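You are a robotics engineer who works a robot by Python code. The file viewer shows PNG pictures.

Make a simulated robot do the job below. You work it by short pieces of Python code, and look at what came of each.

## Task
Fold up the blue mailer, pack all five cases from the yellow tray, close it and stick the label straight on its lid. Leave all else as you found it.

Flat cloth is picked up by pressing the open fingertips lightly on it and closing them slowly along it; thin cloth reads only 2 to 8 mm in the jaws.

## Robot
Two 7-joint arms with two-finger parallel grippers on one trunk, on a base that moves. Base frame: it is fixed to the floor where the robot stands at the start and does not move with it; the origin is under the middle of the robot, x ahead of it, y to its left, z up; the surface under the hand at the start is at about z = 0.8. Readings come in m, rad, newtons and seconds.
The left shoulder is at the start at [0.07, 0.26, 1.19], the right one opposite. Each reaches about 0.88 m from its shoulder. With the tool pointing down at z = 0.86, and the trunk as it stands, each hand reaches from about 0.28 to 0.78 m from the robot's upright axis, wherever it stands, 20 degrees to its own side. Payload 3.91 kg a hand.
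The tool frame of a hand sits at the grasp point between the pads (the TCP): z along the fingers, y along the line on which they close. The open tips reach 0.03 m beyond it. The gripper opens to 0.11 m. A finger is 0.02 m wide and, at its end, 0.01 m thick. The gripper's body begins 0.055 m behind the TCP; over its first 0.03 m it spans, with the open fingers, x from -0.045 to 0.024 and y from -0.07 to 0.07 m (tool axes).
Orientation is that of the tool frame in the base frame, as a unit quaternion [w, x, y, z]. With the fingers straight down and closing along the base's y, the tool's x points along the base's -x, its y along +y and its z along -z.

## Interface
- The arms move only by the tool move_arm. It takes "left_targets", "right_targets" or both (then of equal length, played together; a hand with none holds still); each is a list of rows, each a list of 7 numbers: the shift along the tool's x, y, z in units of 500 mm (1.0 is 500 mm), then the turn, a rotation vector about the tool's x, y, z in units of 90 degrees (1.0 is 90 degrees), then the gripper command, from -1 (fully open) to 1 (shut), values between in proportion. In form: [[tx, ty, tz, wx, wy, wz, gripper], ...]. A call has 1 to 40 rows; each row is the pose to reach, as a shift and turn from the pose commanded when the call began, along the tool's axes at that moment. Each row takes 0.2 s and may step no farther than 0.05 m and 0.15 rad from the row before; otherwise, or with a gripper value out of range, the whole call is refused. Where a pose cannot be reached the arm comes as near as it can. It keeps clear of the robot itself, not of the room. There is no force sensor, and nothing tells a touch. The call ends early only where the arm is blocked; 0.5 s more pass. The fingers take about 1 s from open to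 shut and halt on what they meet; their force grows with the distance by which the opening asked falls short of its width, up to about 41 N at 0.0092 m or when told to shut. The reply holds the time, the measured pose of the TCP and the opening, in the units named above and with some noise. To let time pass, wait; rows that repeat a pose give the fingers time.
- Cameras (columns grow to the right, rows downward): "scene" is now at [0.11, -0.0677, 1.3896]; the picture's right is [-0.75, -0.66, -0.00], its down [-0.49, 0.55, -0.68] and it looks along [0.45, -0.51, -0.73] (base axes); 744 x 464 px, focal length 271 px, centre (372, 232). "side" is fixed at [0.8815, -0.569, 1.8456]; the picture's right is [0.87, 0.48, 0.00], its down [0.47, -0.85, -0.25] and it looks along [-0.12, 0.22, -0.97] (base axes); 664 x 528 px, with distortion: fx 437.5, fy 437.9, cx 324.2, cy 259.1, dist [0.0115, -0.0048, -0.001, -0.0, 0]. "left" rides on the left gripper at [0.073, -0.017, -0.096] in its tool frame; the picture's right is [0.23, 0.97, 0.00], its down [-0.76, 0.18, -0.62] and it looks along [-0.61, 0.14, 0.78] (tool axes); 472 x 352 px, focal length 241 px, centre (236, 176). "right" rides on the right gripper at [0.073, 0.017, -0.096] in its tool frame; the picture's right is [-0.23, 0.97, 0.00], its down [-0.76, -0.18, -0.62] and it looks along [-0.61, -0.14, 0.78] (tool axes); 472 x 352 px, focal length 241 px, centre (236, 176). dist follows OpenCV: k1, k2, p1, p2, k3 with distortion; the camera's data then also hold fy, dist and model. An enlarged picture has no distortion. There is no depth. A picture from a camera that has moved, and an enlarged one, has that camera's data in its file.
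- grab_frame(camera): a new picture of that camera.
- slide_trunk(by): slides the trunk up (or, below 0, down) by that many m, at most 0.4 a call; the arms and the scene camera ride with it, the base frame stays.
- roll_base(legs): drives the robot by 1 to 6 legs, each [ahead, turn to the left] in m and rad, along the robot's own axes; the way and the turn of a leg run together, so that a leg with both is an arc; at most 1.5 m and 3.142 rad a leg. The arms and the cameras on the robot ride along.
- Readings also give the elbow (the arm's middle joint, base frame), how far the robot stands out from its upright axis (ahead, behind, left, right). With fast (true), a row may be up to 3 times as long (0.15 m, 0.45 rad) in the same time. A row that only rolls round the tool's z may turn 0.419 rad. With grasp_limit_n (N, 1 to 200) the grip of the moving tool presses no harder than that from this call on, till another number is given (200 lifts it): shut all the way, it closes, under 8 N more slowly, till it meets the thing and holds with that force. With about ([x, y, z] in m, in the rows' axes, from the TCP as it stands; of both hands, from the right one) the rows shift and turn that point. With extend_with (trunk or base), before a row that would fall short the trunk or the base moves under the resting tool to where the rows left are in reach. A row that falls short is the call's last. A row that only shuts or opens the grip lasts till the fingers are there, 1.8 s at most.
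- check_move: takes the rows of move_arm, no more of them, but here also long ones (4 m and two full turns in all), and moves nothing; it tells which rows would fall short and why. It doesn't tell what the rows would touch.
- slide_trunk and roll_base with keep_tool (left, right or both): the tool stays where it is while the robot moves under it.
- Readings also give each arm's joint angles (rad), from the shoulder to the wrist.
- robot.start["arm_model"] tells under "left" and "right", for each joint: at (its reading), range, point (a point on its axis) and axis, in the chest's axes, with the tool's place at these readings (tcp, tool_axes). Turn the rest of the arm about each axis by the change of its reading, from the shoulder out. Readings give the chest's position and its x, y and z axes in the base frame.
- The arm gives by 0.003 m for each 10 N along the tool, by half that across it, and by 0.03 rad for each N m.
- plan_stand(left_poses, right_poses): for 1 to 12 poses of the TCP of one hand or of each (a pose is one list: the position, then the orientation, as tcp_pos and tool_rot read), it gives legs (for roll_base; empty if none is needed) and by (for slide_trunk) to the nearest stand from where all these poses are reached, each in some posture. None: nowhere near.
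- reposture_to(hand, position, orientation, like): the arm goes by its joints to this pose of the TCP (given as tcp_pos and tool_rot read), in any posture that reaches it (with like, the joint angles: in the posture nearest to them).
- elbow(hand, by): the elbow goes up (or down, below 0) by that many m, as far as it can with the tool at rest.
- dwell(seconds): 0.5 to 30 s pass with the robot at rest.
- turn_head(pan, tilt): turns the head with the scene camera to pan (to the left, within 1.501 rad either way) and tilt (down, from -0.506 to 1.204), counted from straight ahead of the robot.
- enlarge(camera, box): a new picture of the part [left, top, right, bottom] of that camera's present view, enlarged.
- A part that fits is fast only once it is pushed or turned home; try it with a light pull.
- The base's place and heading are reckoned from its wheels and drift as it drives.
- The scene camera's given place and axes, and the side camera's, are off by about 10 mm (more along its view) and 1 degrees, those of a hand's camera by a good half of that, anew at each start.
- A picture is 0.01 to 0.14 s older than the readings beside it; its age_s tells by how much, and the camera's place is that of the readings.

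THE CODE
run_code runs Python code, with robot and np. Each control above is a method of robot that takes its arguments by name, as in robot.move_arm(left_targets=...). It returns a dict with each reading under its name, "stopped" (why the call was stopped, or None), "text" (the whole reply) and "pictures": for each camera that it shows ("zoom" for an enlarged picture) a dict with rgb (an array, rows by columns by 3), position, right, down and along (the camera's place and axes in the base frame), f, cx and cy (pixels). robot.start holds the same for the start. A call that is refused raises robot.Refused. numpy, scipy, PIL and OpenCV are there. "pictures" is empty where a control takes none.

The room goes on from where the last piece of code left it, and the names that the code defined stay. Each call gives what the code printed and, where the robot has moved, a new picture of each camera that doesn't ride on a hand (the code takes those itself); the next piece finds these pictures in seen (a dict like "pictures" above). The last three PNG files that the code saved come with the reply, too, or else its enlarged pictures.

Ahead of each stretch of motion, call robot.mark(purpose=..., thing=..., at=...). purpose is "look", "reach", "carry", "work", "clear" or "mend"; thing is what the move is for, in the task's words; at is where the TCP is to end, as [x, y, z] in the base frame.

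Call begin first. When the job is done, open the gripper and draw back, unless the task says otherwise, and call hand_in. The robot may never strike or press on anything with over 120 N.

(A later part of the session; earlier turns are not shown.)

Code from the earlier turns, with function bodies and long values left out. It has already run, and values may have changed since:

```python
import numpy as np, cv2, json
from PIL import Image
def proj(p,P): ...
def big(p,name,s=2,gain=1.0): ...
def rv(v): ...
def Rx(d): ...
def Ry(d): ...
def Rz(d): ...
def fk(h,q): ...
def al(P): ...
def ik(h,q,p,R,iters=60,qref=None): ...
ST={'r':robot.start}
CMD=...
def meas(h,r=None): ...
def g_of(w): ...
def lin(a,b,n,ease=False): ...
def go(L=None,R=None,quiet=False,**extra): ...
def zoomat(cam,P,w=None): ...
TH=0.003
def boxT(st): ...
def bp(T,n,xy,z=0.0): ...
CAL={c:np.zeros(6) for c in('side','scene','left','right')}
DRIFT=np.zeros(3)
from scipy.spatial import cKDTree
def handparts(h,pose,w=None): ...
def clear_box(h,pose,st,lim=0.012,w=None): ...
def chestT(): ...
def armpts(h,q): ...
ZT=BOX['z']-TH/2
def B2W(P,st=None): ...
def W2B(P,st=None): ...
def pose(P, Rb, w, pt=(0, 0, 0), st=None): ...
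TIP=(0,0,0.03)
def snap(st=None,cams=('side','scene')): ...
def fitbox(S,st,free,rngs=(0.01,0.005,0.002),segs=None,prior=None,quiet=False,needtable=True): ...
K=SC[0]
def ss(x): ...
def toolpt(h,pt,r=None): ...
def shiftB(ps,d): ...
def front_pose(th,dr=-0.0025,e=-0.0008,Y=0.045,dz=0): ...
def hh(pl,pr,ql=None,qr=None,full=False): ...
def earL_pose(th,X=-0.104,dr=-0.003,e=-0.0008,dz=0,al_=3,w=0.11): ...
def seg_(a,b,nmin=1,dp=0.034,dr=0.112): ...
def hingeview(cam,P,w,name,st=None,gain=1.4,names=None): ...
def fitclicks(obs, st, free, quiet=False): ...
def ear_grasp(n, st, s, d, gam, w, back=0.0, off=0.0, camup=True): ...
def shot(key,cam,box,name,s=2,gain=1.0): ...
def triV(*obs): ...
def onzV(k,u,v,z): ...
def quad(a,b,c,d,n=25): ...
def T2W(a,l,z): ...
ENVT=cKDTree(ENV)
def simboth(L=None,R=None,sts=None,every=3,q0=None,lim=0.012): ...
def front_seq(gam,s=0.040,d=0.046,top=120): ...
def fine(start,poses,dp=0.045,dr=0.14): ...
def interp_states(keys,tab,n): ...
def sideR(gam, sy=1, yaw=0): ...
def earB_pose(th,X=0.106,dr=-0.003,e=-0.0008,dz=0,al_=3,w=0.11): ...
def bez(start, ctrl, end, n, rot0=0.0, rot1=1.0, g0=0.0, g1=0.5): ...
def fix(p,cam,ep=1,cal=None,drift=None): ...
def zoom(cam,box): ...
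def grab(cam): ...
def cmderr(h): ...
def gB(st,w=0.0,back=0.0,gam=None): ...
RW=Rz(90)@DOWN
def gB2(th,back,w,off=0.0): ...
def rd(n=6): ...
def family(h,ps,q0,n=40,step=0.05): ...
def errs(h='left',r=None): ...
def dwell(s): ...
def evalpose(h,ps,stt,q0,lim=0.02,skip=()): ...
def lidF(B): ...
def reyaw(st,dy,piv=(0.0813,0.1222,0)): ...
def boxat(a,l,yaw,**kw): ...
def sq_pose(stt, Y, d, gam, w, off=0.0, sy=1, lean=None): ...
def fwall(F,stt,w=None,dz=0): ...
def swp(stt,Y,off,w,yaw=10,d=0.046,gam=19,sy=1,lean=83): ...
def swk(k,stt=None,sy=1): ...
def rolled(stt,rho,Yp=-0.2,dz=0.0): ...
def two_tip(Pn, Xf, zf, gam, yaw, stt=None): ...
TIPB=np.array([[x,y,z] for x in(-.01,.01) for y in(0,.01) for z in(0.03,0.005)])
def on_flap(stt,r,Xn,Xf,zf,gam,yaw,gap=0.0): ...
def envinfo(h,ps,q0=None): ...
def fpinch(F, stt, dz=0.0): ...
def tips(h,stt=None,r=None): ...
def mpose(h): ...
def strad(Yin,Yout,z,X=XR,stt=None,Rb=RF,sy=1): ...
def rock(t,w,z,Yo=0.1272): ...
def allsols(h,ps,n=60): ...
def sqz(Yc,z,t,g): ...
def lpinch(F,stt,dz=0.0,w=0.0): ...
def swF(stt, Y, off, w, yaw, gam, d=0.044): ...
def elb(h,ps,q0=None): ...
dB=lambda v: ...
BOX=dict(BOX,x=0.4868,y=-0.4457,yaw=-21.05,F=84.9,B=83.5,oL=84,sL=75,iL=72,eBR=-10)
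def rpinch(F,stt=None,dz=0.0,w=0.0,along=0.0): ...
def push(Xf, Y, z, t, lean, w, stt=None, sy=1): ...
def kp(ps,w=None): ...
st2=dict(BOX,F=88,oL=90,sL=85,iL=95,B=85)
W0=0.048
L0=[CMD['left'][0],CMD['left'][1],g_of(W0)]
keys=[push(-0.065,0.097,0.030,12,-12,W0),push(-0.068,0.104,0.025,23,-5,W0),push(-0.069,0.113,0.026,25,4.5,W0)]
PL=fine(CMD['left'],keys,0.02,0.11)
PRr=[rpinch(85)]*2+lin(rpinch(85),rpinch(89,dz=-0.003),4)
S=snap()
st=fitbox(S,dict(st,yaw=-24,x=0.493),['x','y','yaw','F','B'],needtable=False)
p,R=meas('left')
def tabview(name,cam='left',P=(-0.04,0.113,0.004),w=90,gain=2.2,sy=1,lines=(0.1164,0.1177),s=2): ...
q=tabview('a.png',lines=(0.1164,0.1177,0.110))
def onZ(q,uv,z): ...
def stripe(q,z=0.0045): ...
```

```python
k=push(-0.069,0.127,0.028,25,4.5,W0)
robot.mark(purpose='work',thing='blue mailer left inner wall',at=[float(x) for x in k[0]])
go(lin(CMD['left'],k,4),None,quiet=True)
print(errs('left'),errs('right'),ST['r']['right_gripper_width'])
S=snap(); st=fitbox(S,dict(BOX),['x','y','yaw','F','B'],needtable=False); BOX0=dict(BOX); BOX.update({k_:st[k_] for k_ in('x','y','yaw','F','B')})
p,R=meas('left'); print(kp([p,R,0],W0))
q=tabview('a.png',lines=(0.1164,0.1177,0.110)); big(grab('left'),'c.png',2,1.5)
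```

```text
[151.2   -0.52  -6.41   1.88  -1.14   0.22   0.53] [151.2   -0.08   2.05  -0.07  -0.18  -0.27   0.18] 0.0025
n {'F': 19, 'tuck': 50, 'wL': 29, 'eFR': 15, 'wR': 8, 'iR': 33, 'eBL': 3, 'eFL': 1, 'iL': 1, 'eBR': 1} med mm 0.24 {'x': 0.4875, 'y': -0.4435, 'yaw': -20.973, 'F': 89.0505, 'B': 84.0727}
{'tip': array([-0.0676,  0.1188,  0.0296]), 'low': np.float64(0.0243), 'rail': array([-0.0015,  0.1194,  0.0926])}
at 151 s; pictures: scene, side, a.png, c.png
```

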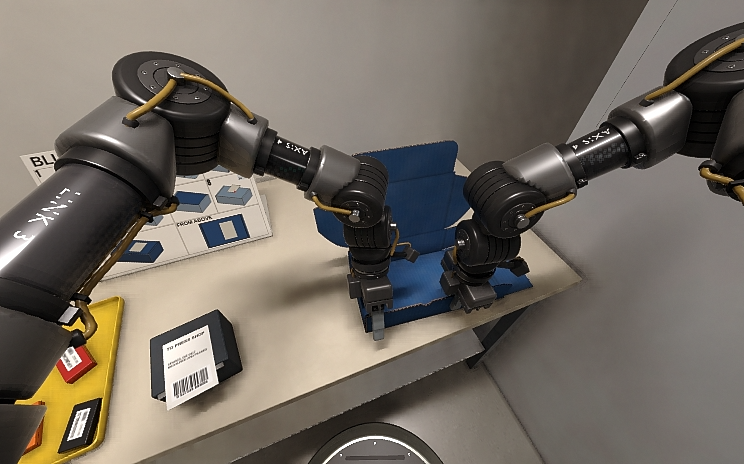

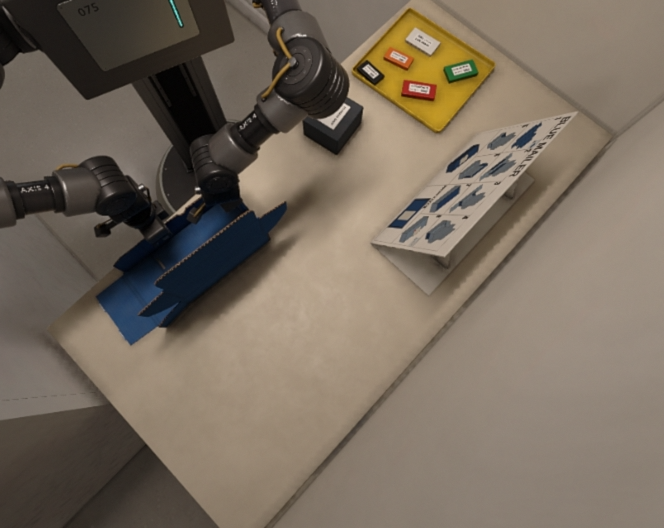

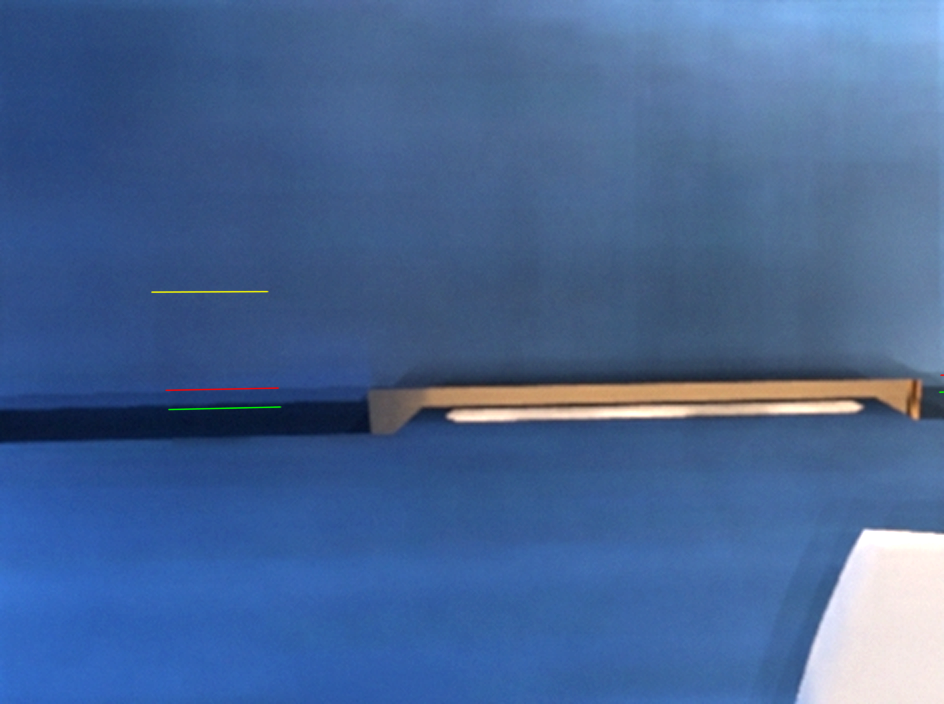

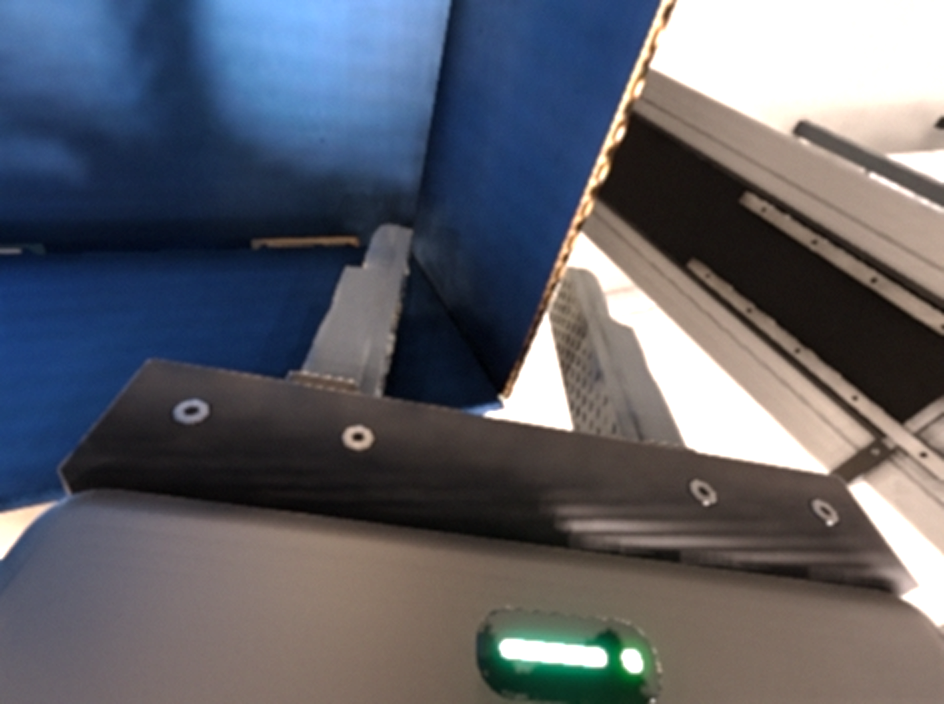

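```python
k=push(-0.069,0.1245,0.0135,25,4.5,W0,BOX0)
robot.mark(purpose='work',thing='blue mailer left wall top',at=[float(x) for x in k[0]])
go(lin(CMD['left'],k,4),None,quiet=True)
print(errs('left'),errs('right'),ST['r']['right_gripper_width'])
S=snap(); st=fitbox(S,dict(BOX),['x','y','yaw','F','B'],needtable=False); BOX.update({k_:st[k_] for k_ in('x','y','yaw','F','B')})
p,R=meas('left'); print(kp([p,R,0],W0))
q=tabview('a.png',lines=(0.1164,0.1177,0.110)); big(grab('left'),'c.png',2,1.5)
```

```text
[152.5   -0.26  -4.11   2.98  -0.69  -0.53   0.44] [152.5   -0.28   2.07  -0.17  -0.11  -0.17   0.27] 0.0025
n {'F': 20, 'tuck': 50, 'wL': 28, 'eBR': 4, 'eFR': 15, 'wR': 8, 'iR': 34, 'eFL': 2, 'iL': 1} med mm 0.22 {'x': 0.4871, 'y': -0.4429, 'yaw': -20.7654, 'F': 89.1054, 'B': 84.4246}
{'tip': array([-0.0658,  0.1186,  0.0164]), 'low': np.float64(0.0111), 'rail': array([-0.0005,  0.1184,  0.0803])}
at 153 s; pictures: scene, side, a.png, c.png
```

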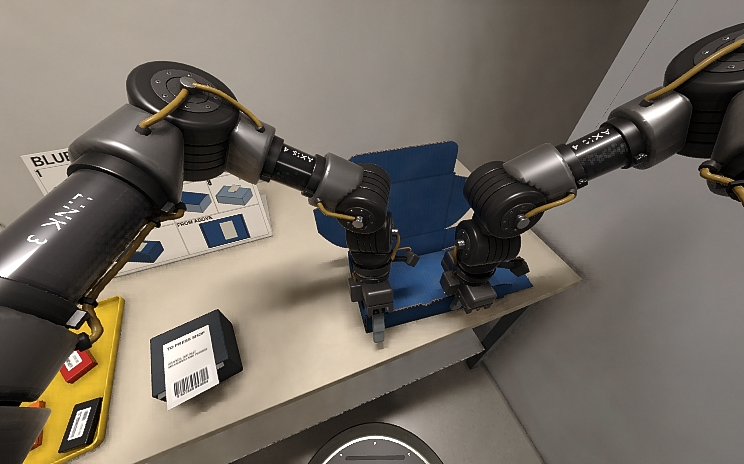

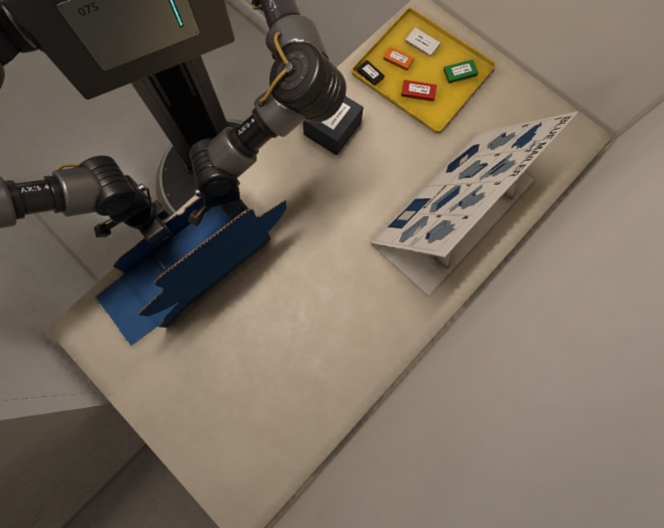

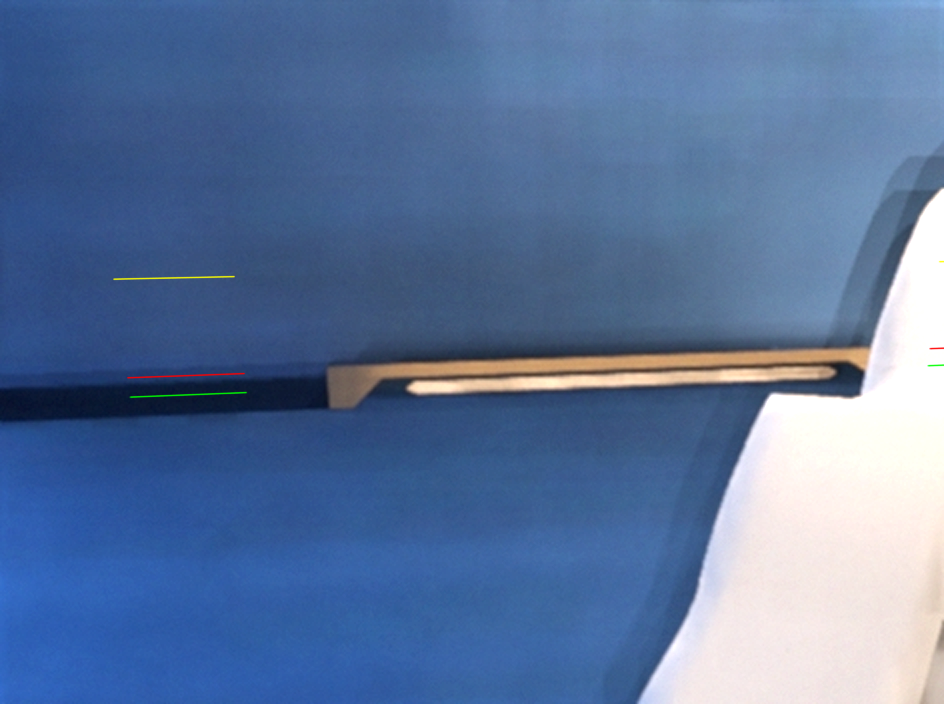

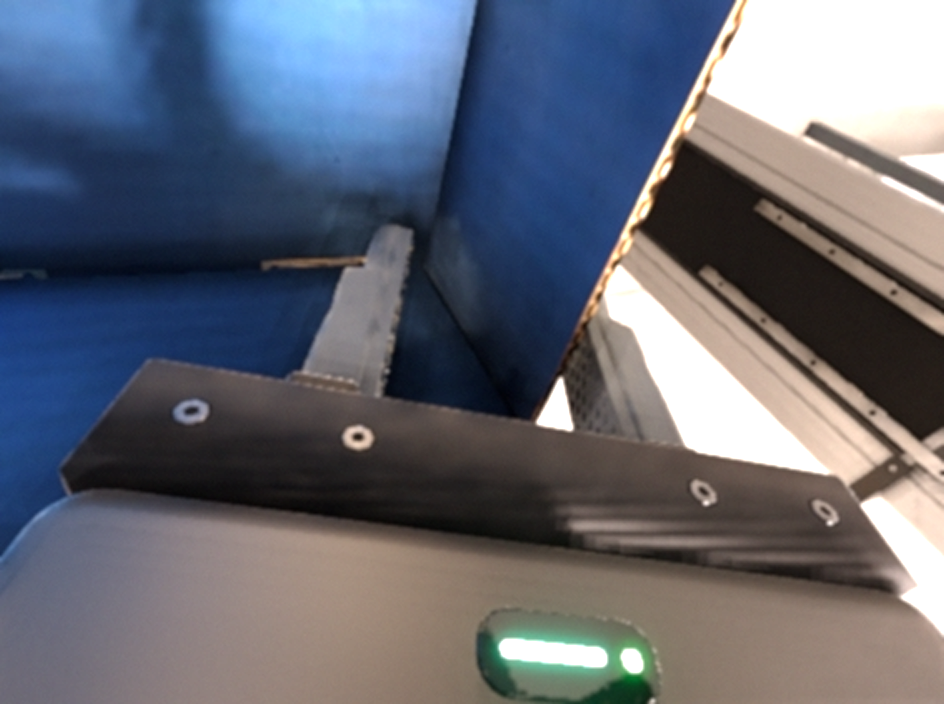

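```python
k=push(-0.070,0.1235,0.0045,25,4.5,W0,BOX0)
go(lin(CMD['left'],k,3),None,quiet=True)
print(errs('left'),errs('right'),ST['r']['right_gripper_width'])
S=snap(); st=fitbox(S,dict(BOX),['x','y','yaw','F','B'],needtable=False); BOX.update({k_:st[k_] for k_ in('x','y','yaw','F','B')})
p,R=meas('left'); print(kp([p,R,0],W0))
q=tabview('a.png',lines=(0.1164,0.1177,0.110)); big(grab('left'),'c.png',2,1.5)
```

```text
[153.6    1.18  -4.02   7.98  -0.15  -2.2    0.47] [153.6   -0.27   2.07  -0.17  -0.11  -0.17   0.27] 0.0025
n {'F': 17, 'tuck': 49, 'eBL': 1, 'wL': 30, 'eBR': 6, 'eFR': 15, 'wR': 8, 'iR': 36, 'eFL': 1} med mm 0.23 {'x': 0.487, 'y': -0.4428, 'yaw': -20.765, 'F': 89.0929, 'B': 84.7851}
{'tip': array([-0.0642,  0.118 ,  0.0128]), 'low': np.float64(0.0076), 'rail': array([-0.0008,  0.1172,  0.0786])}
at 154 s; pictures: scene, side, a.png, c.png
```

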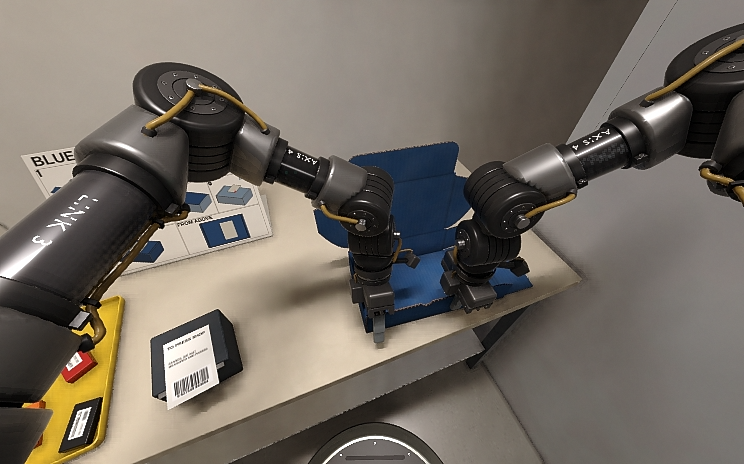

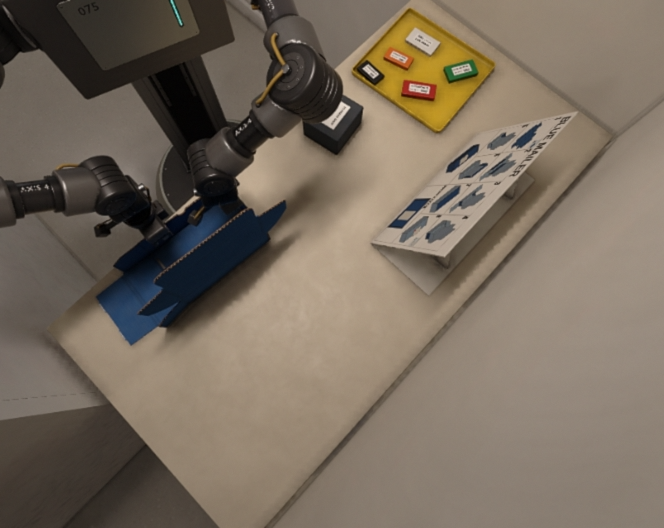

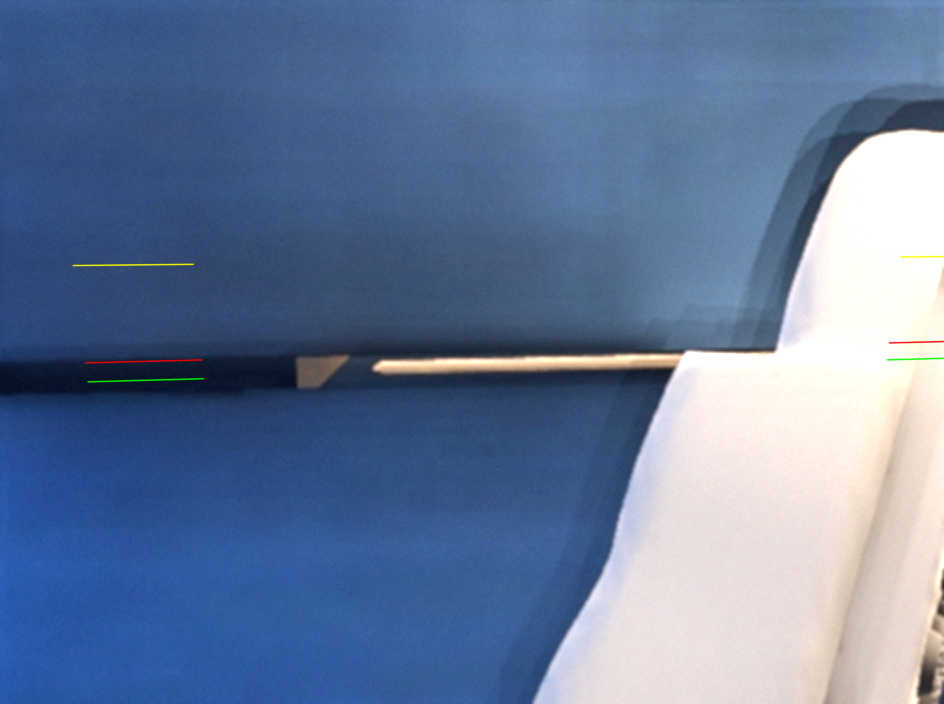

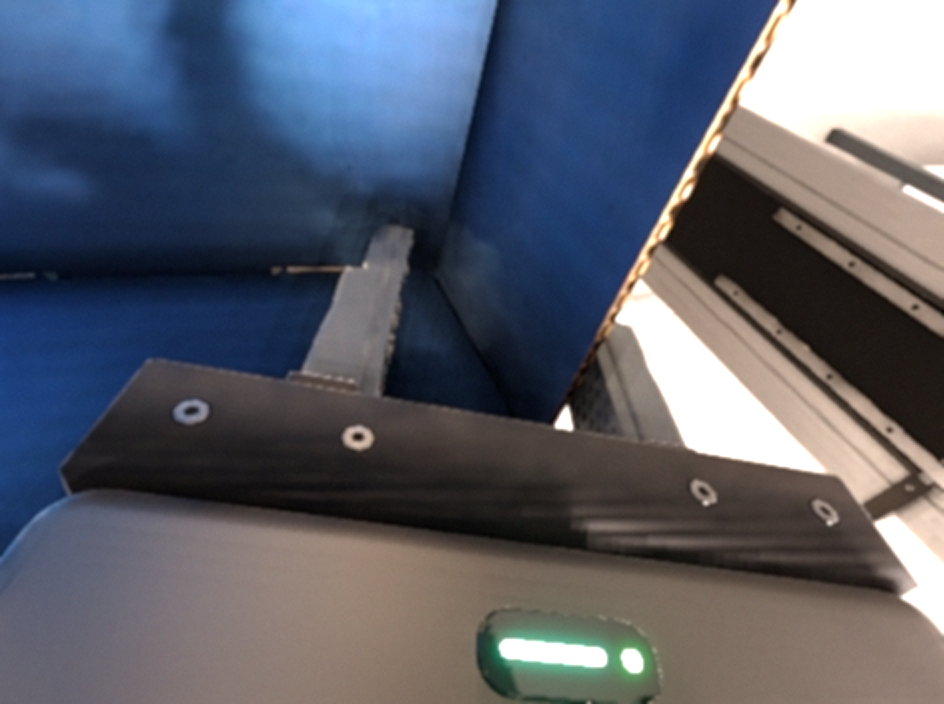

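```python
k=push(-0.0705,0.1228,-0.0025,26.5,5.0,W0,BOX0)
go(lin(CMD['left'],k,3),None,quiet=True)
print(errs('left'),errs('right'),ST['r']['right_gripper_width'],ST['r']['stopped'])
S=snap(); st=fitbox(S,dict(BOX),['x','y','yaw','F','B'],needtable=False); BOX.update({k_:st[k_] for k_ in('x','y','yaw','F','B')})
p,R=meas('left'); print(kp([p,R,0],W0))
q=tabview('a.png',lines=(0.1164,0.1177,0.110)); q=tabview('b.png',P=(0.035,0.113,0.004),lines=(0.1164,0.1177,0.110))
```

```text
[154.7    1.07  -2.96  12.54  -0.16  -3.97   0.98] [154.7   -0.59   2.06  -0.17  -0.12  -0.59   0.27] 0.0025 None
n {'F': 18, 'tuck': 46, 'wL': 29, 'eBR': 6, 'eFR': 15, 'wR': 8, 'iR': 36, 'eFL': 3, 'iL': 1} med mm 0.25 {'x': 0.487, 'y': -0.4428, 'yaw': -20.7675, 'F': 88.84, 'B': 85.0389}
{'tip': array([-0.0638,  0.1185,  0.0107]), 'low': np.float64(0.0053), 'rail': array([-0.0007,  0.1174,  0.0767])}
at 155 s; pictures: scene, side, a.png, b.png
```

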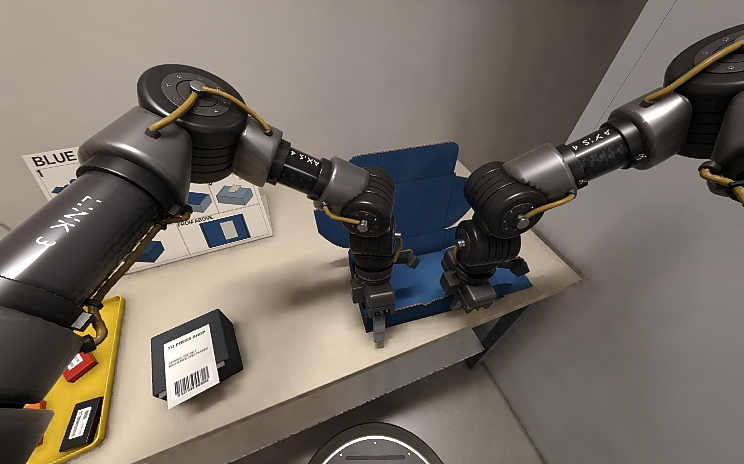

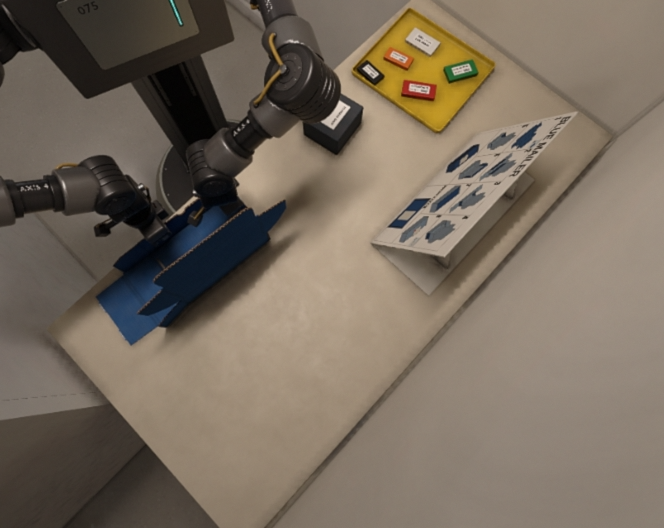

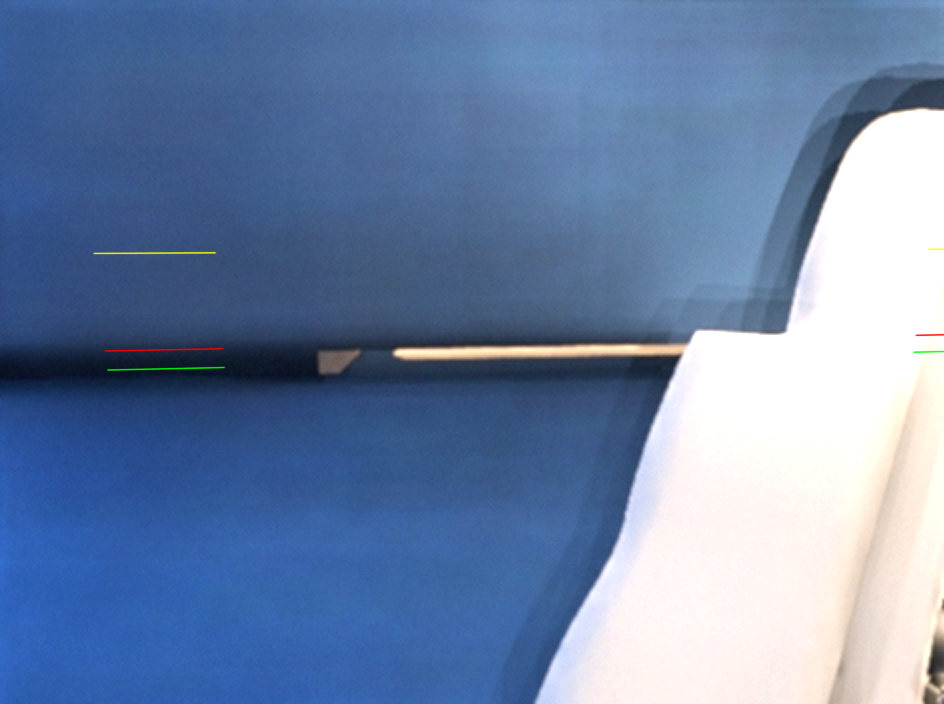

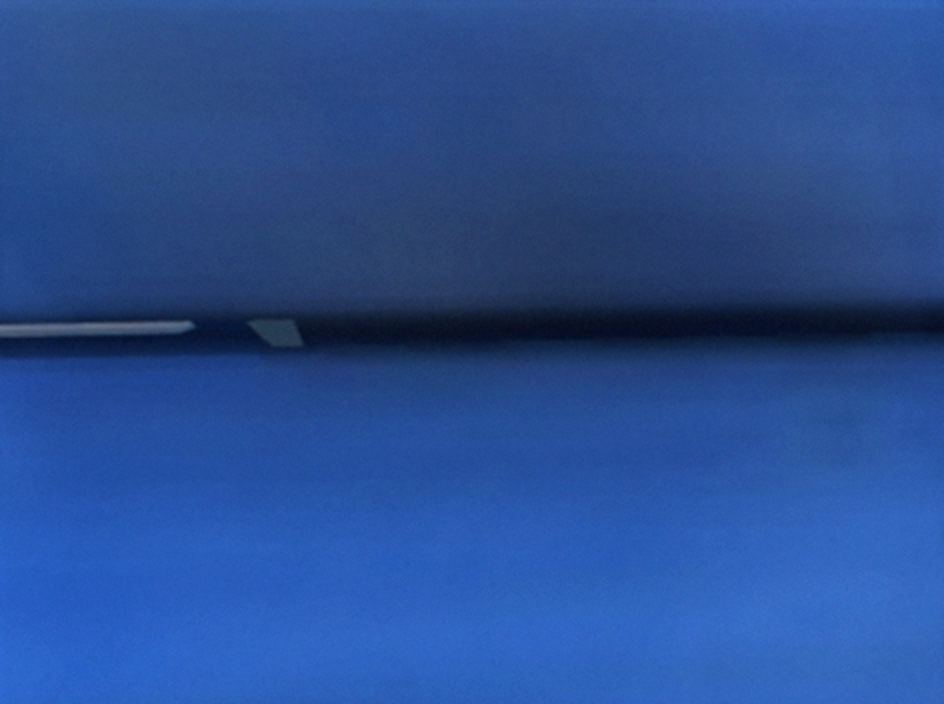

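```python
k1=push(-0.0705,0.1150,0.001,26,0.5,W0,BOX0); k2=push(-0.068,0.110,0.026,21,-1.5,W0,BOX0)
robot.mark(purpose='clear',thing='blue mailer left wall',at=[float(x) for x in k2[0]])
go(lin(CMD['left'],k1,2)+lin(k1,k2,3),None,quiet=True)
print(errs('left'),errs('right'),ST['r']['right_gripper_width'],ST['r']['stopped'])
S=snap(); st=fitbox(S,dict(BOX),['x','y','yaw','F','B'],needtable=False); BOX.update({k_:st[k_] for k_ in('x','y','yaw','F','B')})
p,R=meas('left'); print(kp([p,R,0],W0))
q=tabview('a.png',lines=(0.1164,0.1177,0.110)); print(W2B(q['position'])); big(grab('left'),'c.png',2,1.5)
```

```text
[156.3   -0.52  -2.29   1.77  -0.19   0.15   0.55] [156.3    2.07  -1.85   0.13  -0.21  -0.11   0.02] 0.0025 None
n {'F': 16, 'tuck': 47, 'wL': 28, 'eBR': 5, 'eFR': 15, 'wR': 8, 'iR': 33, 'eFL': 1} med mm 0.24 {'x': 0.4864, 'y': -0.4455, 'yaw': -20.9605, 'F': 89.164, 'B': 85.1501}
{'tip': array([-0.0663,  0.1087,  0.0277]), 'low': np.float64(0.0247), 'rail': array([-0.0049,  0.1172,  0.0949])}
[-0.0187  0.0289  0.1581]
at 156 s; pictures: scene, side, a.png, c.png
```

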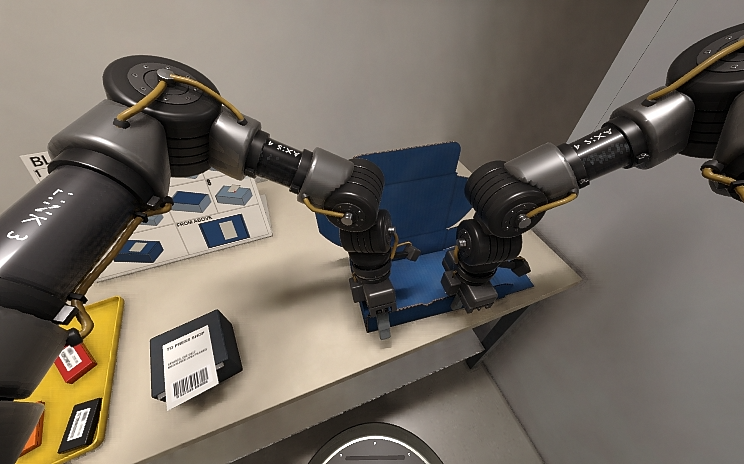

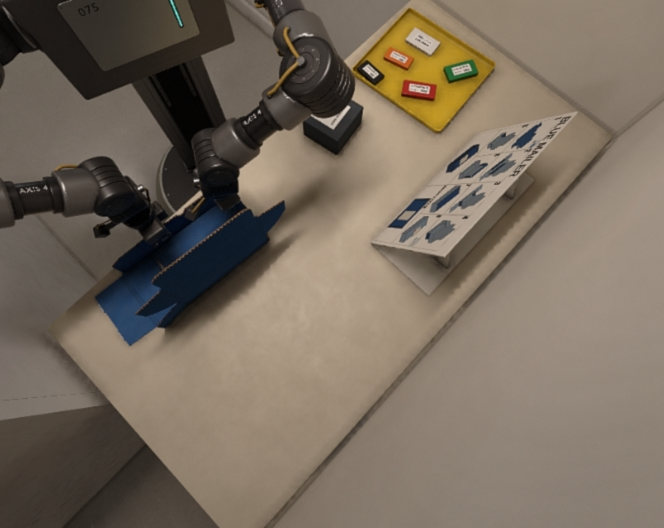

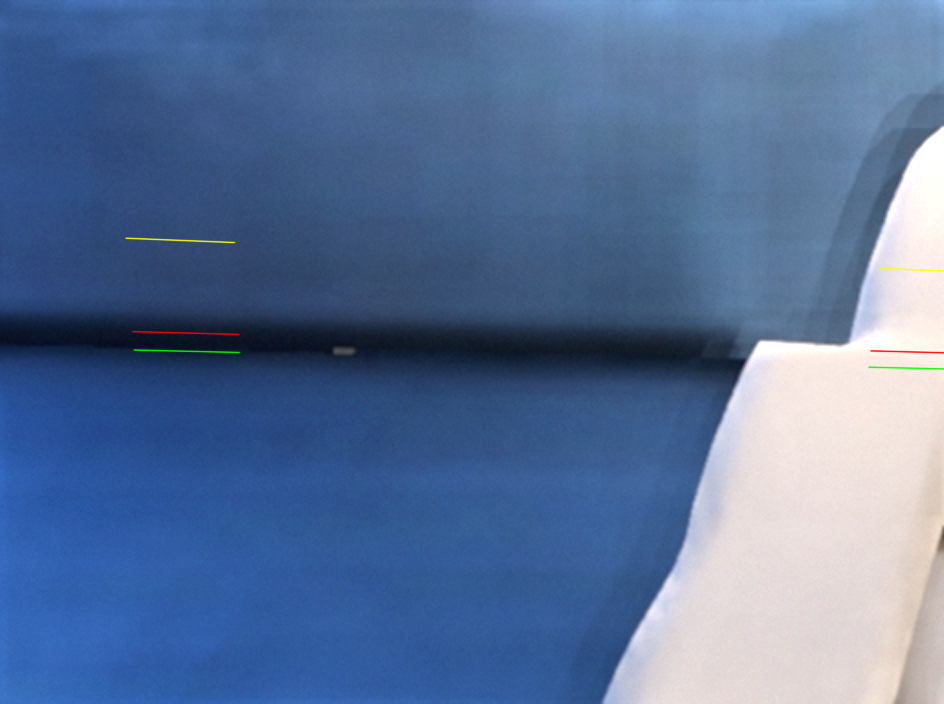

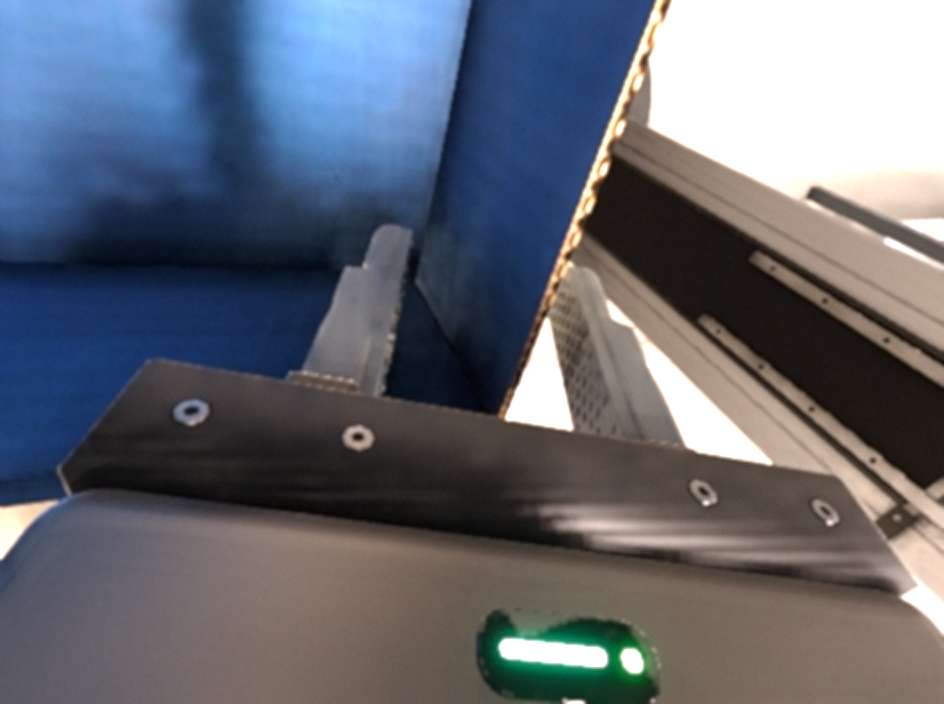

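```python
BOX.update(oL=90,sL=90,iL=90)
print(DRIFT, CAL.keys() if isinstance(CAL,dict) else type(CAL))
print([ (j['range']) for j in robot.start['arm_model']['right']['joints']] if 'joints' in robot.start['arm_model']['right'] else robot.start['arm_model']['right'].keys())
print([k for k in ST['r'].keys()])
```

```text
[ 0.0014  0.0001 -0.0021] dict_keys(['side', 'scene', 'left', 'right'])
dict_keys(['at', 'range', 'point', 'axis', 'slides', 'tcp', 'tool_axes'])
['stopped', 'text', 't', 'left_tcp_pos', 'left_tool_rot', 'left_gripper_width', 'left_joint angles', 'left_elbow', 'right_tcp_pos', 'right_tool_rot', 'right_gripper_width', 'right_joint angles', 'right_elbow', "left joints allow a turn about the tool's z of", 'trunk travel left (down, up)', 'robot x, y, heading', 'stands out', 'chest position', 'chest axes', 'head pan, tilt', 'pictures']
at 156 s; pictures: none, as the robot has not moved
```

```python
import contextlib, copy
RL=Rz(180)@RW   # vertical, camera left
def arc(x,y,h,d,t):
    if abs(t)<1e-6: return x+d*np.cos(h),y+d*np.sin(h),h
    return x+d/t*(np.sin(h+t)-np.sin(h)),y-d/t*(np.cos(h+t)-np.cos(h)),h+t
def carry(b0,b1):
    Rr=rv([0,0,b1[2]-b0[2]]); f=lambda P: Rr@(np.array(P)-[b0[0],b0[1],0])+[b1[0],b1[1],0]
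    return Rr,f
@contextlib.contextmanager
def fake(b1,dz=0.0):
    r0=ST['r']; C0=copy.deepcopy(CMD); b0=r0['robot x, y, heading']; Rr,f=carry(b0,b1); r=dict(r0)
    r['chest position']=f(r0['chest position'])+[0,0,dz]; r['chest axes']=(Rr@np.array(r0['chest axes']).T).T; r['robot x, y, heading']=list(b1)
    ST['r']=r
    for h in CMD: CMD[h]=[f(C0[h][0])+[0,0,dz],Rr@C0[h][1],C0[h][2]]
    try: yield Rr,f
    finally:
        ST['r']=r0; CMD.update(C0)
def earF(stt,Xp,Yc,w,z=0.040,lean=0):
    return pose((Xp,Yc,z),Rx(lean)@RW,w,(0,-w/2,0.03),stt)
def pathFR(stt,lean=8):
    K_=[(-0.104,-0.178,0.012,0.055),(-0.098,-0.176,0.02,0.042),(-0.076,-0.173,0.035,0.04),(-0.059,-0.157,0.05,0.04),(-0.050,-0.135,0.056,0.04),(-0.046,-0.113,0.056,0.04),(-0.058,-0.098,0.038,0.04),(-0.068,-0.093,0.020,0.04),(-0.075,-0.092,0.010,0.04)]
    return [earF(stt,a,b,w,z,lean) for a,b,w,z in K_]
KB=[(0.200,-.026,.045,6,83),(.178,-.019,.05,7,83),(.172,0,.057,10,83),(.165,.018,.064,14,83),(.149,.034,.07,18,83),(.126,.043,.07,20,83),(.108,.042,.06,20,83),(.098,.031,.04,18,83),(.094,.018,.022,15,83),(.093,.007,.009,11,83)]
def pathBR(stt,B=85): return [swk(k[:4]+(B,),stt,-1) for k in KB]
TIPC=np.vstack([TIPB,TIPB*[1,-1,1]])
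def onR(stt,o,s,i,gam,t=0,r=0.05,X=-0.058,gap=0.0,yaw=0):
    s2=dict(stt,oR=o,sR=s,iR=i); T=boxT(s2); P=bp(T,'iR',(X,-(0.2099+r)))[0]; n=-T['iR'][0][:,2]
    R=Rz(stt['yaw']+yaw)@Ry(t)@sideR(gam,-1); tipc=TIPC[TIPC[:,2]>0.02]-[0,0,0.03]
    c=P+n*(TH/2+gap-((tipc@R.T)@n).min()); return [c-R@np.array(TIP),R,1.0],s2
KC=[(12,3,3,19,0),(30,10,9,19,0),(60,14,12,19,0),(88,16,14,22,0),(91,30,28,33,0),(90,46,44,47,3),(88,61,60,63,8),(87,74,73,78,13),(89,76,92,90,17),(90,72,108,94.5,17)]
def pathC(stt): 
    o=[onR(stt,*k) for k in KC]; return [a for a,b in o],[b for a,b in o]
def lp(stt,F=89,dz=0.0,w=0.0,Y=0.06,lean=24):
    Rb=Ry(F-90); P=np.array([-0.0813*K,Y,TH/2])+Rb@np.array([0,0,0.036-TH/2+dz])
    return pose(P,Rb@Rx(-lean)@RW,w,TIP,stt)
def simk(h,poses,sts,q,other=None,qo=None,lim=0.012,steps=True,pr=True):
    c,Rc=chestT(); a=None; out=[]
    oh='left' if h=='right' else 'right'
    if other is not None:
        qo,e=ik(oh,qo,Rc.T@(other[0]-c),Rc.T@other[1],200); TO=cKDTree(np.vstack(list(handparts(oh,other).values())+[armpts(oh,qo)[0]]))
    for j,ps in enumerate(poses):
        pf,Rf,_,_=fk(h,q); a=[Rc@pf+c,Rc@Rf,ps[2]]
        for m in fine(a,[ps]): q,e=ik(h,q,Rc.T@(m[0]-c),Rc.T@m[1])
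        ap,pts=armpts(h,q); A=np.vstack(list(handparts(h,ps).values())+[ap]); ll=al(A); mk=ll[:,0]<0.69
        s='%d q%s%s elb%s z%.2f wall %.3f env %.3f low %.3f'%(j,np.round(q,1),' IK!%.3f'%e if e>1e-3 else '',np.round(al(pts[3]),2),pts[3][2],ll[mk,1].min() if mk.any() else 9,ENVT.query(A)[0].min(),A[:,2].min()-ZT)
        if other is not None: s+=' hh %.3f'%TO.query(A)[0].min()
        if sts is not None: s+=' '+str(clear_box(h,ps,sts[min(j,len(sts)-1)],lim))
        if pr: print(s)
    return q
b0=ST['r']['robot x, y, heading']; b1=arc(*b0,-0.075,0.36); print(b0,b1)
stt=boxat(0.59,-0.105,-21)
with fake(b1):
    qL=np.array(ST['r']['left_joint angles']); qR=np.array(ST['r']['right_joint angles'])
    qL=simk('left',[lp(stt)],[stt],qL)
    print('front ear'); q=simk('right',pathFR(stt),[stt],qR,lp(stt),qL)
    print('turn'); mid=[pose((-0.06,-0.17,0.13),Rx(10)@Rz(a)@RW,0.04,TIP,stt) for a in(0,60,120,180)]
    q=simk('right',mid,[stt],q,lp(stt),qL)
    print('back ear'); q=simk('right',pathBR(stt),[stt],q,lp(stt),qL,lim=0.004)
    print('flap'); P,Ss=pathC(dict(stt,eFR=93,eBR=93)); q=simk('right',P,Ss,q,lp(stt),qL)
```

```text
[0.1465, -0.1014, -0.61] (np.float64(0.07869510399042534), np.float64(-0.07030324919475724), -0.25)
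0 q[ 1.7  0.3 -2.1  2.  -0.6 -0.1 -1.6] elb[0.53 0.29] z1.22 wall -0.086 env 0.043 low 0.032 {'f+:F': -1.4, 'f-:F': -1.4}
front ear
0 q[ 1.9  0.6 -2.2  2.4 -0.9 -0.2  1.7] elb[ 0.48 -0.51] z1.26 wall -0.594 env 0.327 low 0.054 hh 0.162 {'f-:eFR': 9.2}
1 q[ 1.8  0.6 -2.2  2.4 -0.9 -0.2  1.7] elb[ 0.48 -0.51] z1.25 wall -0.592 env 0.322 low 0.041 hh 0.161 {'f-:eFR': -1.2}
2 q[ 1.8  0.6 -2.2  2.3 -0.9 -0.2  1.7] elb[ 0.48 -0.51] z1.25 wall -0.590 env 0.319 low 0.039 hh 0.159 {'f-:eFR': 5.1}
3 q[ 1.8  0.6 -2.2  2.3 -0.9 -0.2  1.7] elb[ 0.49 -0.5 ] z1.25 wall -0.575 env 0.303 low 0.039 hh 0.143 {}
4 q[ 1.8  0.5 -2.2  2.2 -0.9 -0.2  1.7] elb[ 0.5  -0.47] z1.25 wall -0.553 env 0.282 low 0.039 hh 0.121 {}
5 q[ 1.8  0.5 -2.2  2.2 -0.9 -0.1  1.8] elb[ 0.51 -0.45] z1.25 wall -0.532 env 0.260 low 0.039 hh 0.099 {}
6 q[ 1.8  0.4 -2.1  2.2 -0.9 -0.1  1.8] elb[ 0.52 -0.44] z1.25 wall -0.516 env 0.245 low 0.039 hh 0.084 {'f+:F': 11.9}
7 q[ 1.8  0.4 -2.1  2.2 -0.9 -0.1  1.8] elb[ 0.52 -0.43] z1.25 wall -0.511 env 0.241 low 0.039 hh 0.079 {'f+:F': 3.9}
8 q[ 1.8  0.4 -2.1  2.2 -0.9 -0.1  1.8] elb[ 0.52 -0.43] z1.25 wall -0.509 env 0.240 low 0.039 hh 0.078 {'f+:F': 0.9, 'f-:F': 5.5}
turn
0 q[ 2.   0.7 -2.1  2.3 -1.   0.1  1.7] elb[ 0.45 -0.53] z1.31 wall -0.608 env 0.339 low 0.128 hh 0.158 {}
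1 q[ 2.   0.7 -2.1  2.3 -1.   0.1  0.6] elb[ 0.45 -0.53] z1.31 wall -0.607 env 0.320 low 0.125 hh 0.144 {}
2 q[ 2.   0.7 -2.1  2.3 -1.   0.1 -0.4] elb[ 0.45 -0.53] z1.32 wall -0.607 env 0.320 low 0.125 hh 0.144 {}
3 q[ 2.   0.7 -2.1  2.3 -1.   0.1 -1.5] elb[ 0.45 -0.53] z1.32 wall -0.607 env 0.324 low 0.128 hh 0.126 {}
back ear
0 q[ 1.3  0.7 -1.9  0.9 -0.1  1.3 -2.1] elb[ 0.45 -0.54] z1.09 wall -0.619 env 0.324 low 0.025 hh 0.288 {'f-:eBR': 1.0}
1 q[ 1.3  0.7 -1.9  1.  -0.1  1.2 -2.1] elb[ 0.45 -0.53] z1.09 wall -0.614 env 0.302 low 0.025 hh 0.268 {'f-:eBR': -0.9}
2 q[ 1.3  0.7 -1.9  1.  -0.2  1.2 -2.2] elb[ 0.45 -0.54] z1.09 wall -0.616 env 0.298 low 0.026 hh 0.254 {}
3 q[ 1.3  0.7 -2.   1.  -0.2  1.3 -2.2] elb[ 0.46 -0.53] z1.09 wall -0.611 env 0.291 low 0.027 hh 0.240 {}
4 q[ 1.3  0.7 -2.   1.1 -0.2  1.3 -2.2] elb[ 0.46 -0.52] z1.10 wall -0.601 env 0.278 low 0.028 hh 0.222 {}
5 q[ 1.3  0.6 -2.   1.1 -0.2  1.2 -2.2] elb[ 0.47 -0.51] z1.10 wall -0.593 env 0.262 low 0.028 hh 0.201 {'body:eBR': -0.9}
6 q[ 1.3  0.6 -2.   1.1 -0.2  1.2 -2.2] elb[ 0.47 -0.51] z1.10 wall -0.589 env 0.256 low 0.029 hh 0.190 {'body:eBR': -1.1}
7 q[ 1.3  0.6 -2.   1.2 -0.2  1.1 -2.2] elb[ 0.47 -0.51] z1.09 wall -0.593 env 0.260 low 0.029 hh 0.189 {'body:eBR': -1.4}
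8 q[ 1.3  0.7 -1.9  1.2 -0.2  1.1 -2.2] elb[ 0.46 -0.52] z1.09 wall -0.600 env 0.264 low 0.029 hh 0.194 {'f+:B': 1.1, 'f-:eBR': 2.5, 'body:eBR': -1.3}
9 q[ 1.3  0.7 -1.9  1.2 -0.2  1.  -2.1] elb[ 0.46 -0.53] z1.09 wall -0.610 env 0.268 low 0.029 hh 0.200 {'f+:B': -0.1, 'f-:B': -0.4, 'f-:eBR': -1.5, 'body:eBR': -1.2}
flap
0 q[ 1.2  1.3 -2.   1.7 -0.   0.8 -2.4] elb[ 0.29 -0.66] z1.12 wall -0.740 env 0.430 low 0.009 hh 0.307 {'f+:iR': -0.4, 'f-:iR': -0.4, 'body:table': 8.5}
1 q[ 1.3  1.3 -2.   1.9 -0.1  0.7 -2.3] elb[ 0.28 -0.67] z1.14 wall -0.748 env 0.410 low 0.061 hh 0.267 {'f+:iR': -0.0, 'f-:iR': -0.0}
2 q[ 1.3  1.3 -1.9  2.  -0.2  0.6 -2.2] elb[ 0.29 -0.66] z1.15 wall -0.743 env 0.351 low 0.110 hh 0.192 {'f+:iR': -0.0, 'f-:iR': -0.0}
3 q[ 1.4  1.1 -1.9  2.1 -0.2  0.3 -2.1] elb[ 0.34 -0.64] z1.14 wall -0.720 env 0.284 low 0.121 hh 0.123 {'f+:iR': -0.0, 'f-:iR': -0.0}
4 q[ 1.5  1.  -1.9  2.2 -0.3  0.1 -2. ] elb[ 0.38 -0.62] z1.16 wall -0.698 env 0.255 low 0.108 hh 0.106 {'f+:iR': 0.0, 'f-:iR': -0.0}
5 q[ 1.6  0.9 -1.9  2.2 -0.6  0.  -1.8] elb[ 0.43 -0.58] z1.18 wall -0.659 env 0.239 low 0.086 hh 0.106 {'f+:iR': -0.0, 'f-:iR': 0.5}
6 q[ 1.7  0.7 -2.   2.1 -0.8  0.1 -1.6] elb[ 0.48 -0.52] z1.21 wall -0.601 env 0.239 low 0.063 hh 0.058 {'f+:iR': -0.0, 'f-:iR': 1.2}
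7 q[ 1.7  0.5 -2.   2.  -1.   0.2 -1.5] elb[ 0.51 -0.46] z1.23 wall -0.538 env 0.216 low 0.044 hh 0.028 {'f+:iR': 0.0, 'f-:iR': 1.3}
8 q[ 1.7  0.3 -2.1  1.8 -1.1  0.3 -1.6] elb[ 0.53 -0.4 ] z1.23 wall -0.484 env 0.191 low 0.032 hh 0.032 {'f+:eFR': 10.7, 'f+:iR': 0.0, 'f-:eFR': 11.4, 'f-:iR': 0.7}
9 q[ 1.7  0.3 -2.1  1.8 -1.1  0.3 -1.6] elb[ 0.53 -0.39] z1.23 wall -0.468 env 0.188 low 0.028 hh 0.032 {'f+:eFR': 1.5, 'f+:oR': 6.3, 'f+:sR': 5.0, 'f+:iR': -0.0, 'f-:eFR': 2.0, 'f-:oR': 6.3, 'f-:sR': 4.6, 'f-:iR': -0.0}
at 156 s; pictures: none, as the robot has not moved
```

```python
def elbmin(h,poses,q):
    c,Rc=chestT(); o=[]
    for ps in poses:
        pf,Rf,_,_=fk(h,q); a=[Rc@pf+c,Rc@Rf,ps[2]]
        for m in fine(a,[ps]): q,e=ik(h,q,Rc.T@(m[0]-c),Rc.T@m[1])
        pts=fk(h,q)[2]@Rc.T+c; o.append((al(pts[3])[1] if e<1e-3 else -9,al(pts[4])[1]))
    return q,np.min(o,axis=0)
for leg in([-0.075,0.36],[-0.10,0.45],[-0.12,0.36]):
  b1=arc(*b0,*leg)
  with fake(b1):
    for by in(-21,-12,-3):
        stt=boxat(0.59,-0.105,by); q=np.array(ST['r']['right_joint angles'])
        q,m1=elbmin('right',pathFR(stt)+[pose((-0.06,-0.17,0.13),Rx(10)@Rz(a)@RW,0.04,TIP,stt) for a in(0,60,120,180)],q)
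        q,m2=elbmin('right',pathBR(stt),q); s=''
        for hy in(-20,0,20):
            P=[onR(stt,*k,yaw=hy*(1-min(1,j/6)))[0] for j,k in enumerate(KC)]
            s+=' hy%d %s'%(hy,np.round(elbmin('right',P,q)[1],3))
        print(leg,np.round(al(np.array(b1)),3),by,np.round(m1[0],3),np.round(m2[0],3),s)
```

```text
[-0.075, 0.36] [ 0.094 -0.048] -21 -0.528 -0.539  hy-20 [-0.678 -0.582] hy0 [-0.668 -0.594] hy20 [-0.645 -0.579]
[-0.075, 0.36] [ 0.094 -0.048] -12 -0.531 -9.0  hy-20 [-0.666 -0.598] hy0 [-0.642 -0.598] hy20 [-0.608 -0.575]
[-0.075, 0.36] [ 0.094 -0.048] -3 -0.535 -9.0  hy-20 [-0.646 -0.599] hy0 [-0.618 -0.581] hy20 [-0.576 -0.545]
[-0.1, 0.45] [ 0.069 -0.048] -21 -0.528 -0.531  hy-20 [-0.671 -0.581] hy0 [-0.66  -0.593] hy20 [-0.638 -0.578]
[-0.1, 0.45] [ 0.069 -0.048] -12 -0.531 -9.0  hy-20 [-9.    -0.605] hy0 [-9.    -0.568] hy20 [-9.    -0.538]
[-0.1, 0.45] [ 0.069 -0.048] -3 -0.534 -9.0  hy-20 [-9.    -0.575] hy0 [-9.    -0.541] hy20 [-9.    -0.527]
[-0.12, 0.36] [ 0.05 -0.04] -21 -0.516 -0.487  hy-20 [-0.664 -0.579] hy0 [-0.649 -0.589] hy20 [-0.62  -0.574]
[-0.12, 0.36] [ 0.05 -0.04] -12 -0.521 -9.0  hy-20 [-0.647 -0.592] hy0 [-0.619 -0.591] hy20 [-0.584 -0.567]
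[-0.12, 0.36] [ 0.05 -0.04] -3 -0.519 -9.0  hy-20 [-9.    -0.614] hy0 [-9.   -0.56] hy20 [-9.    -0.535]
at 156 s; pictures: none, as the robot has not moved
```

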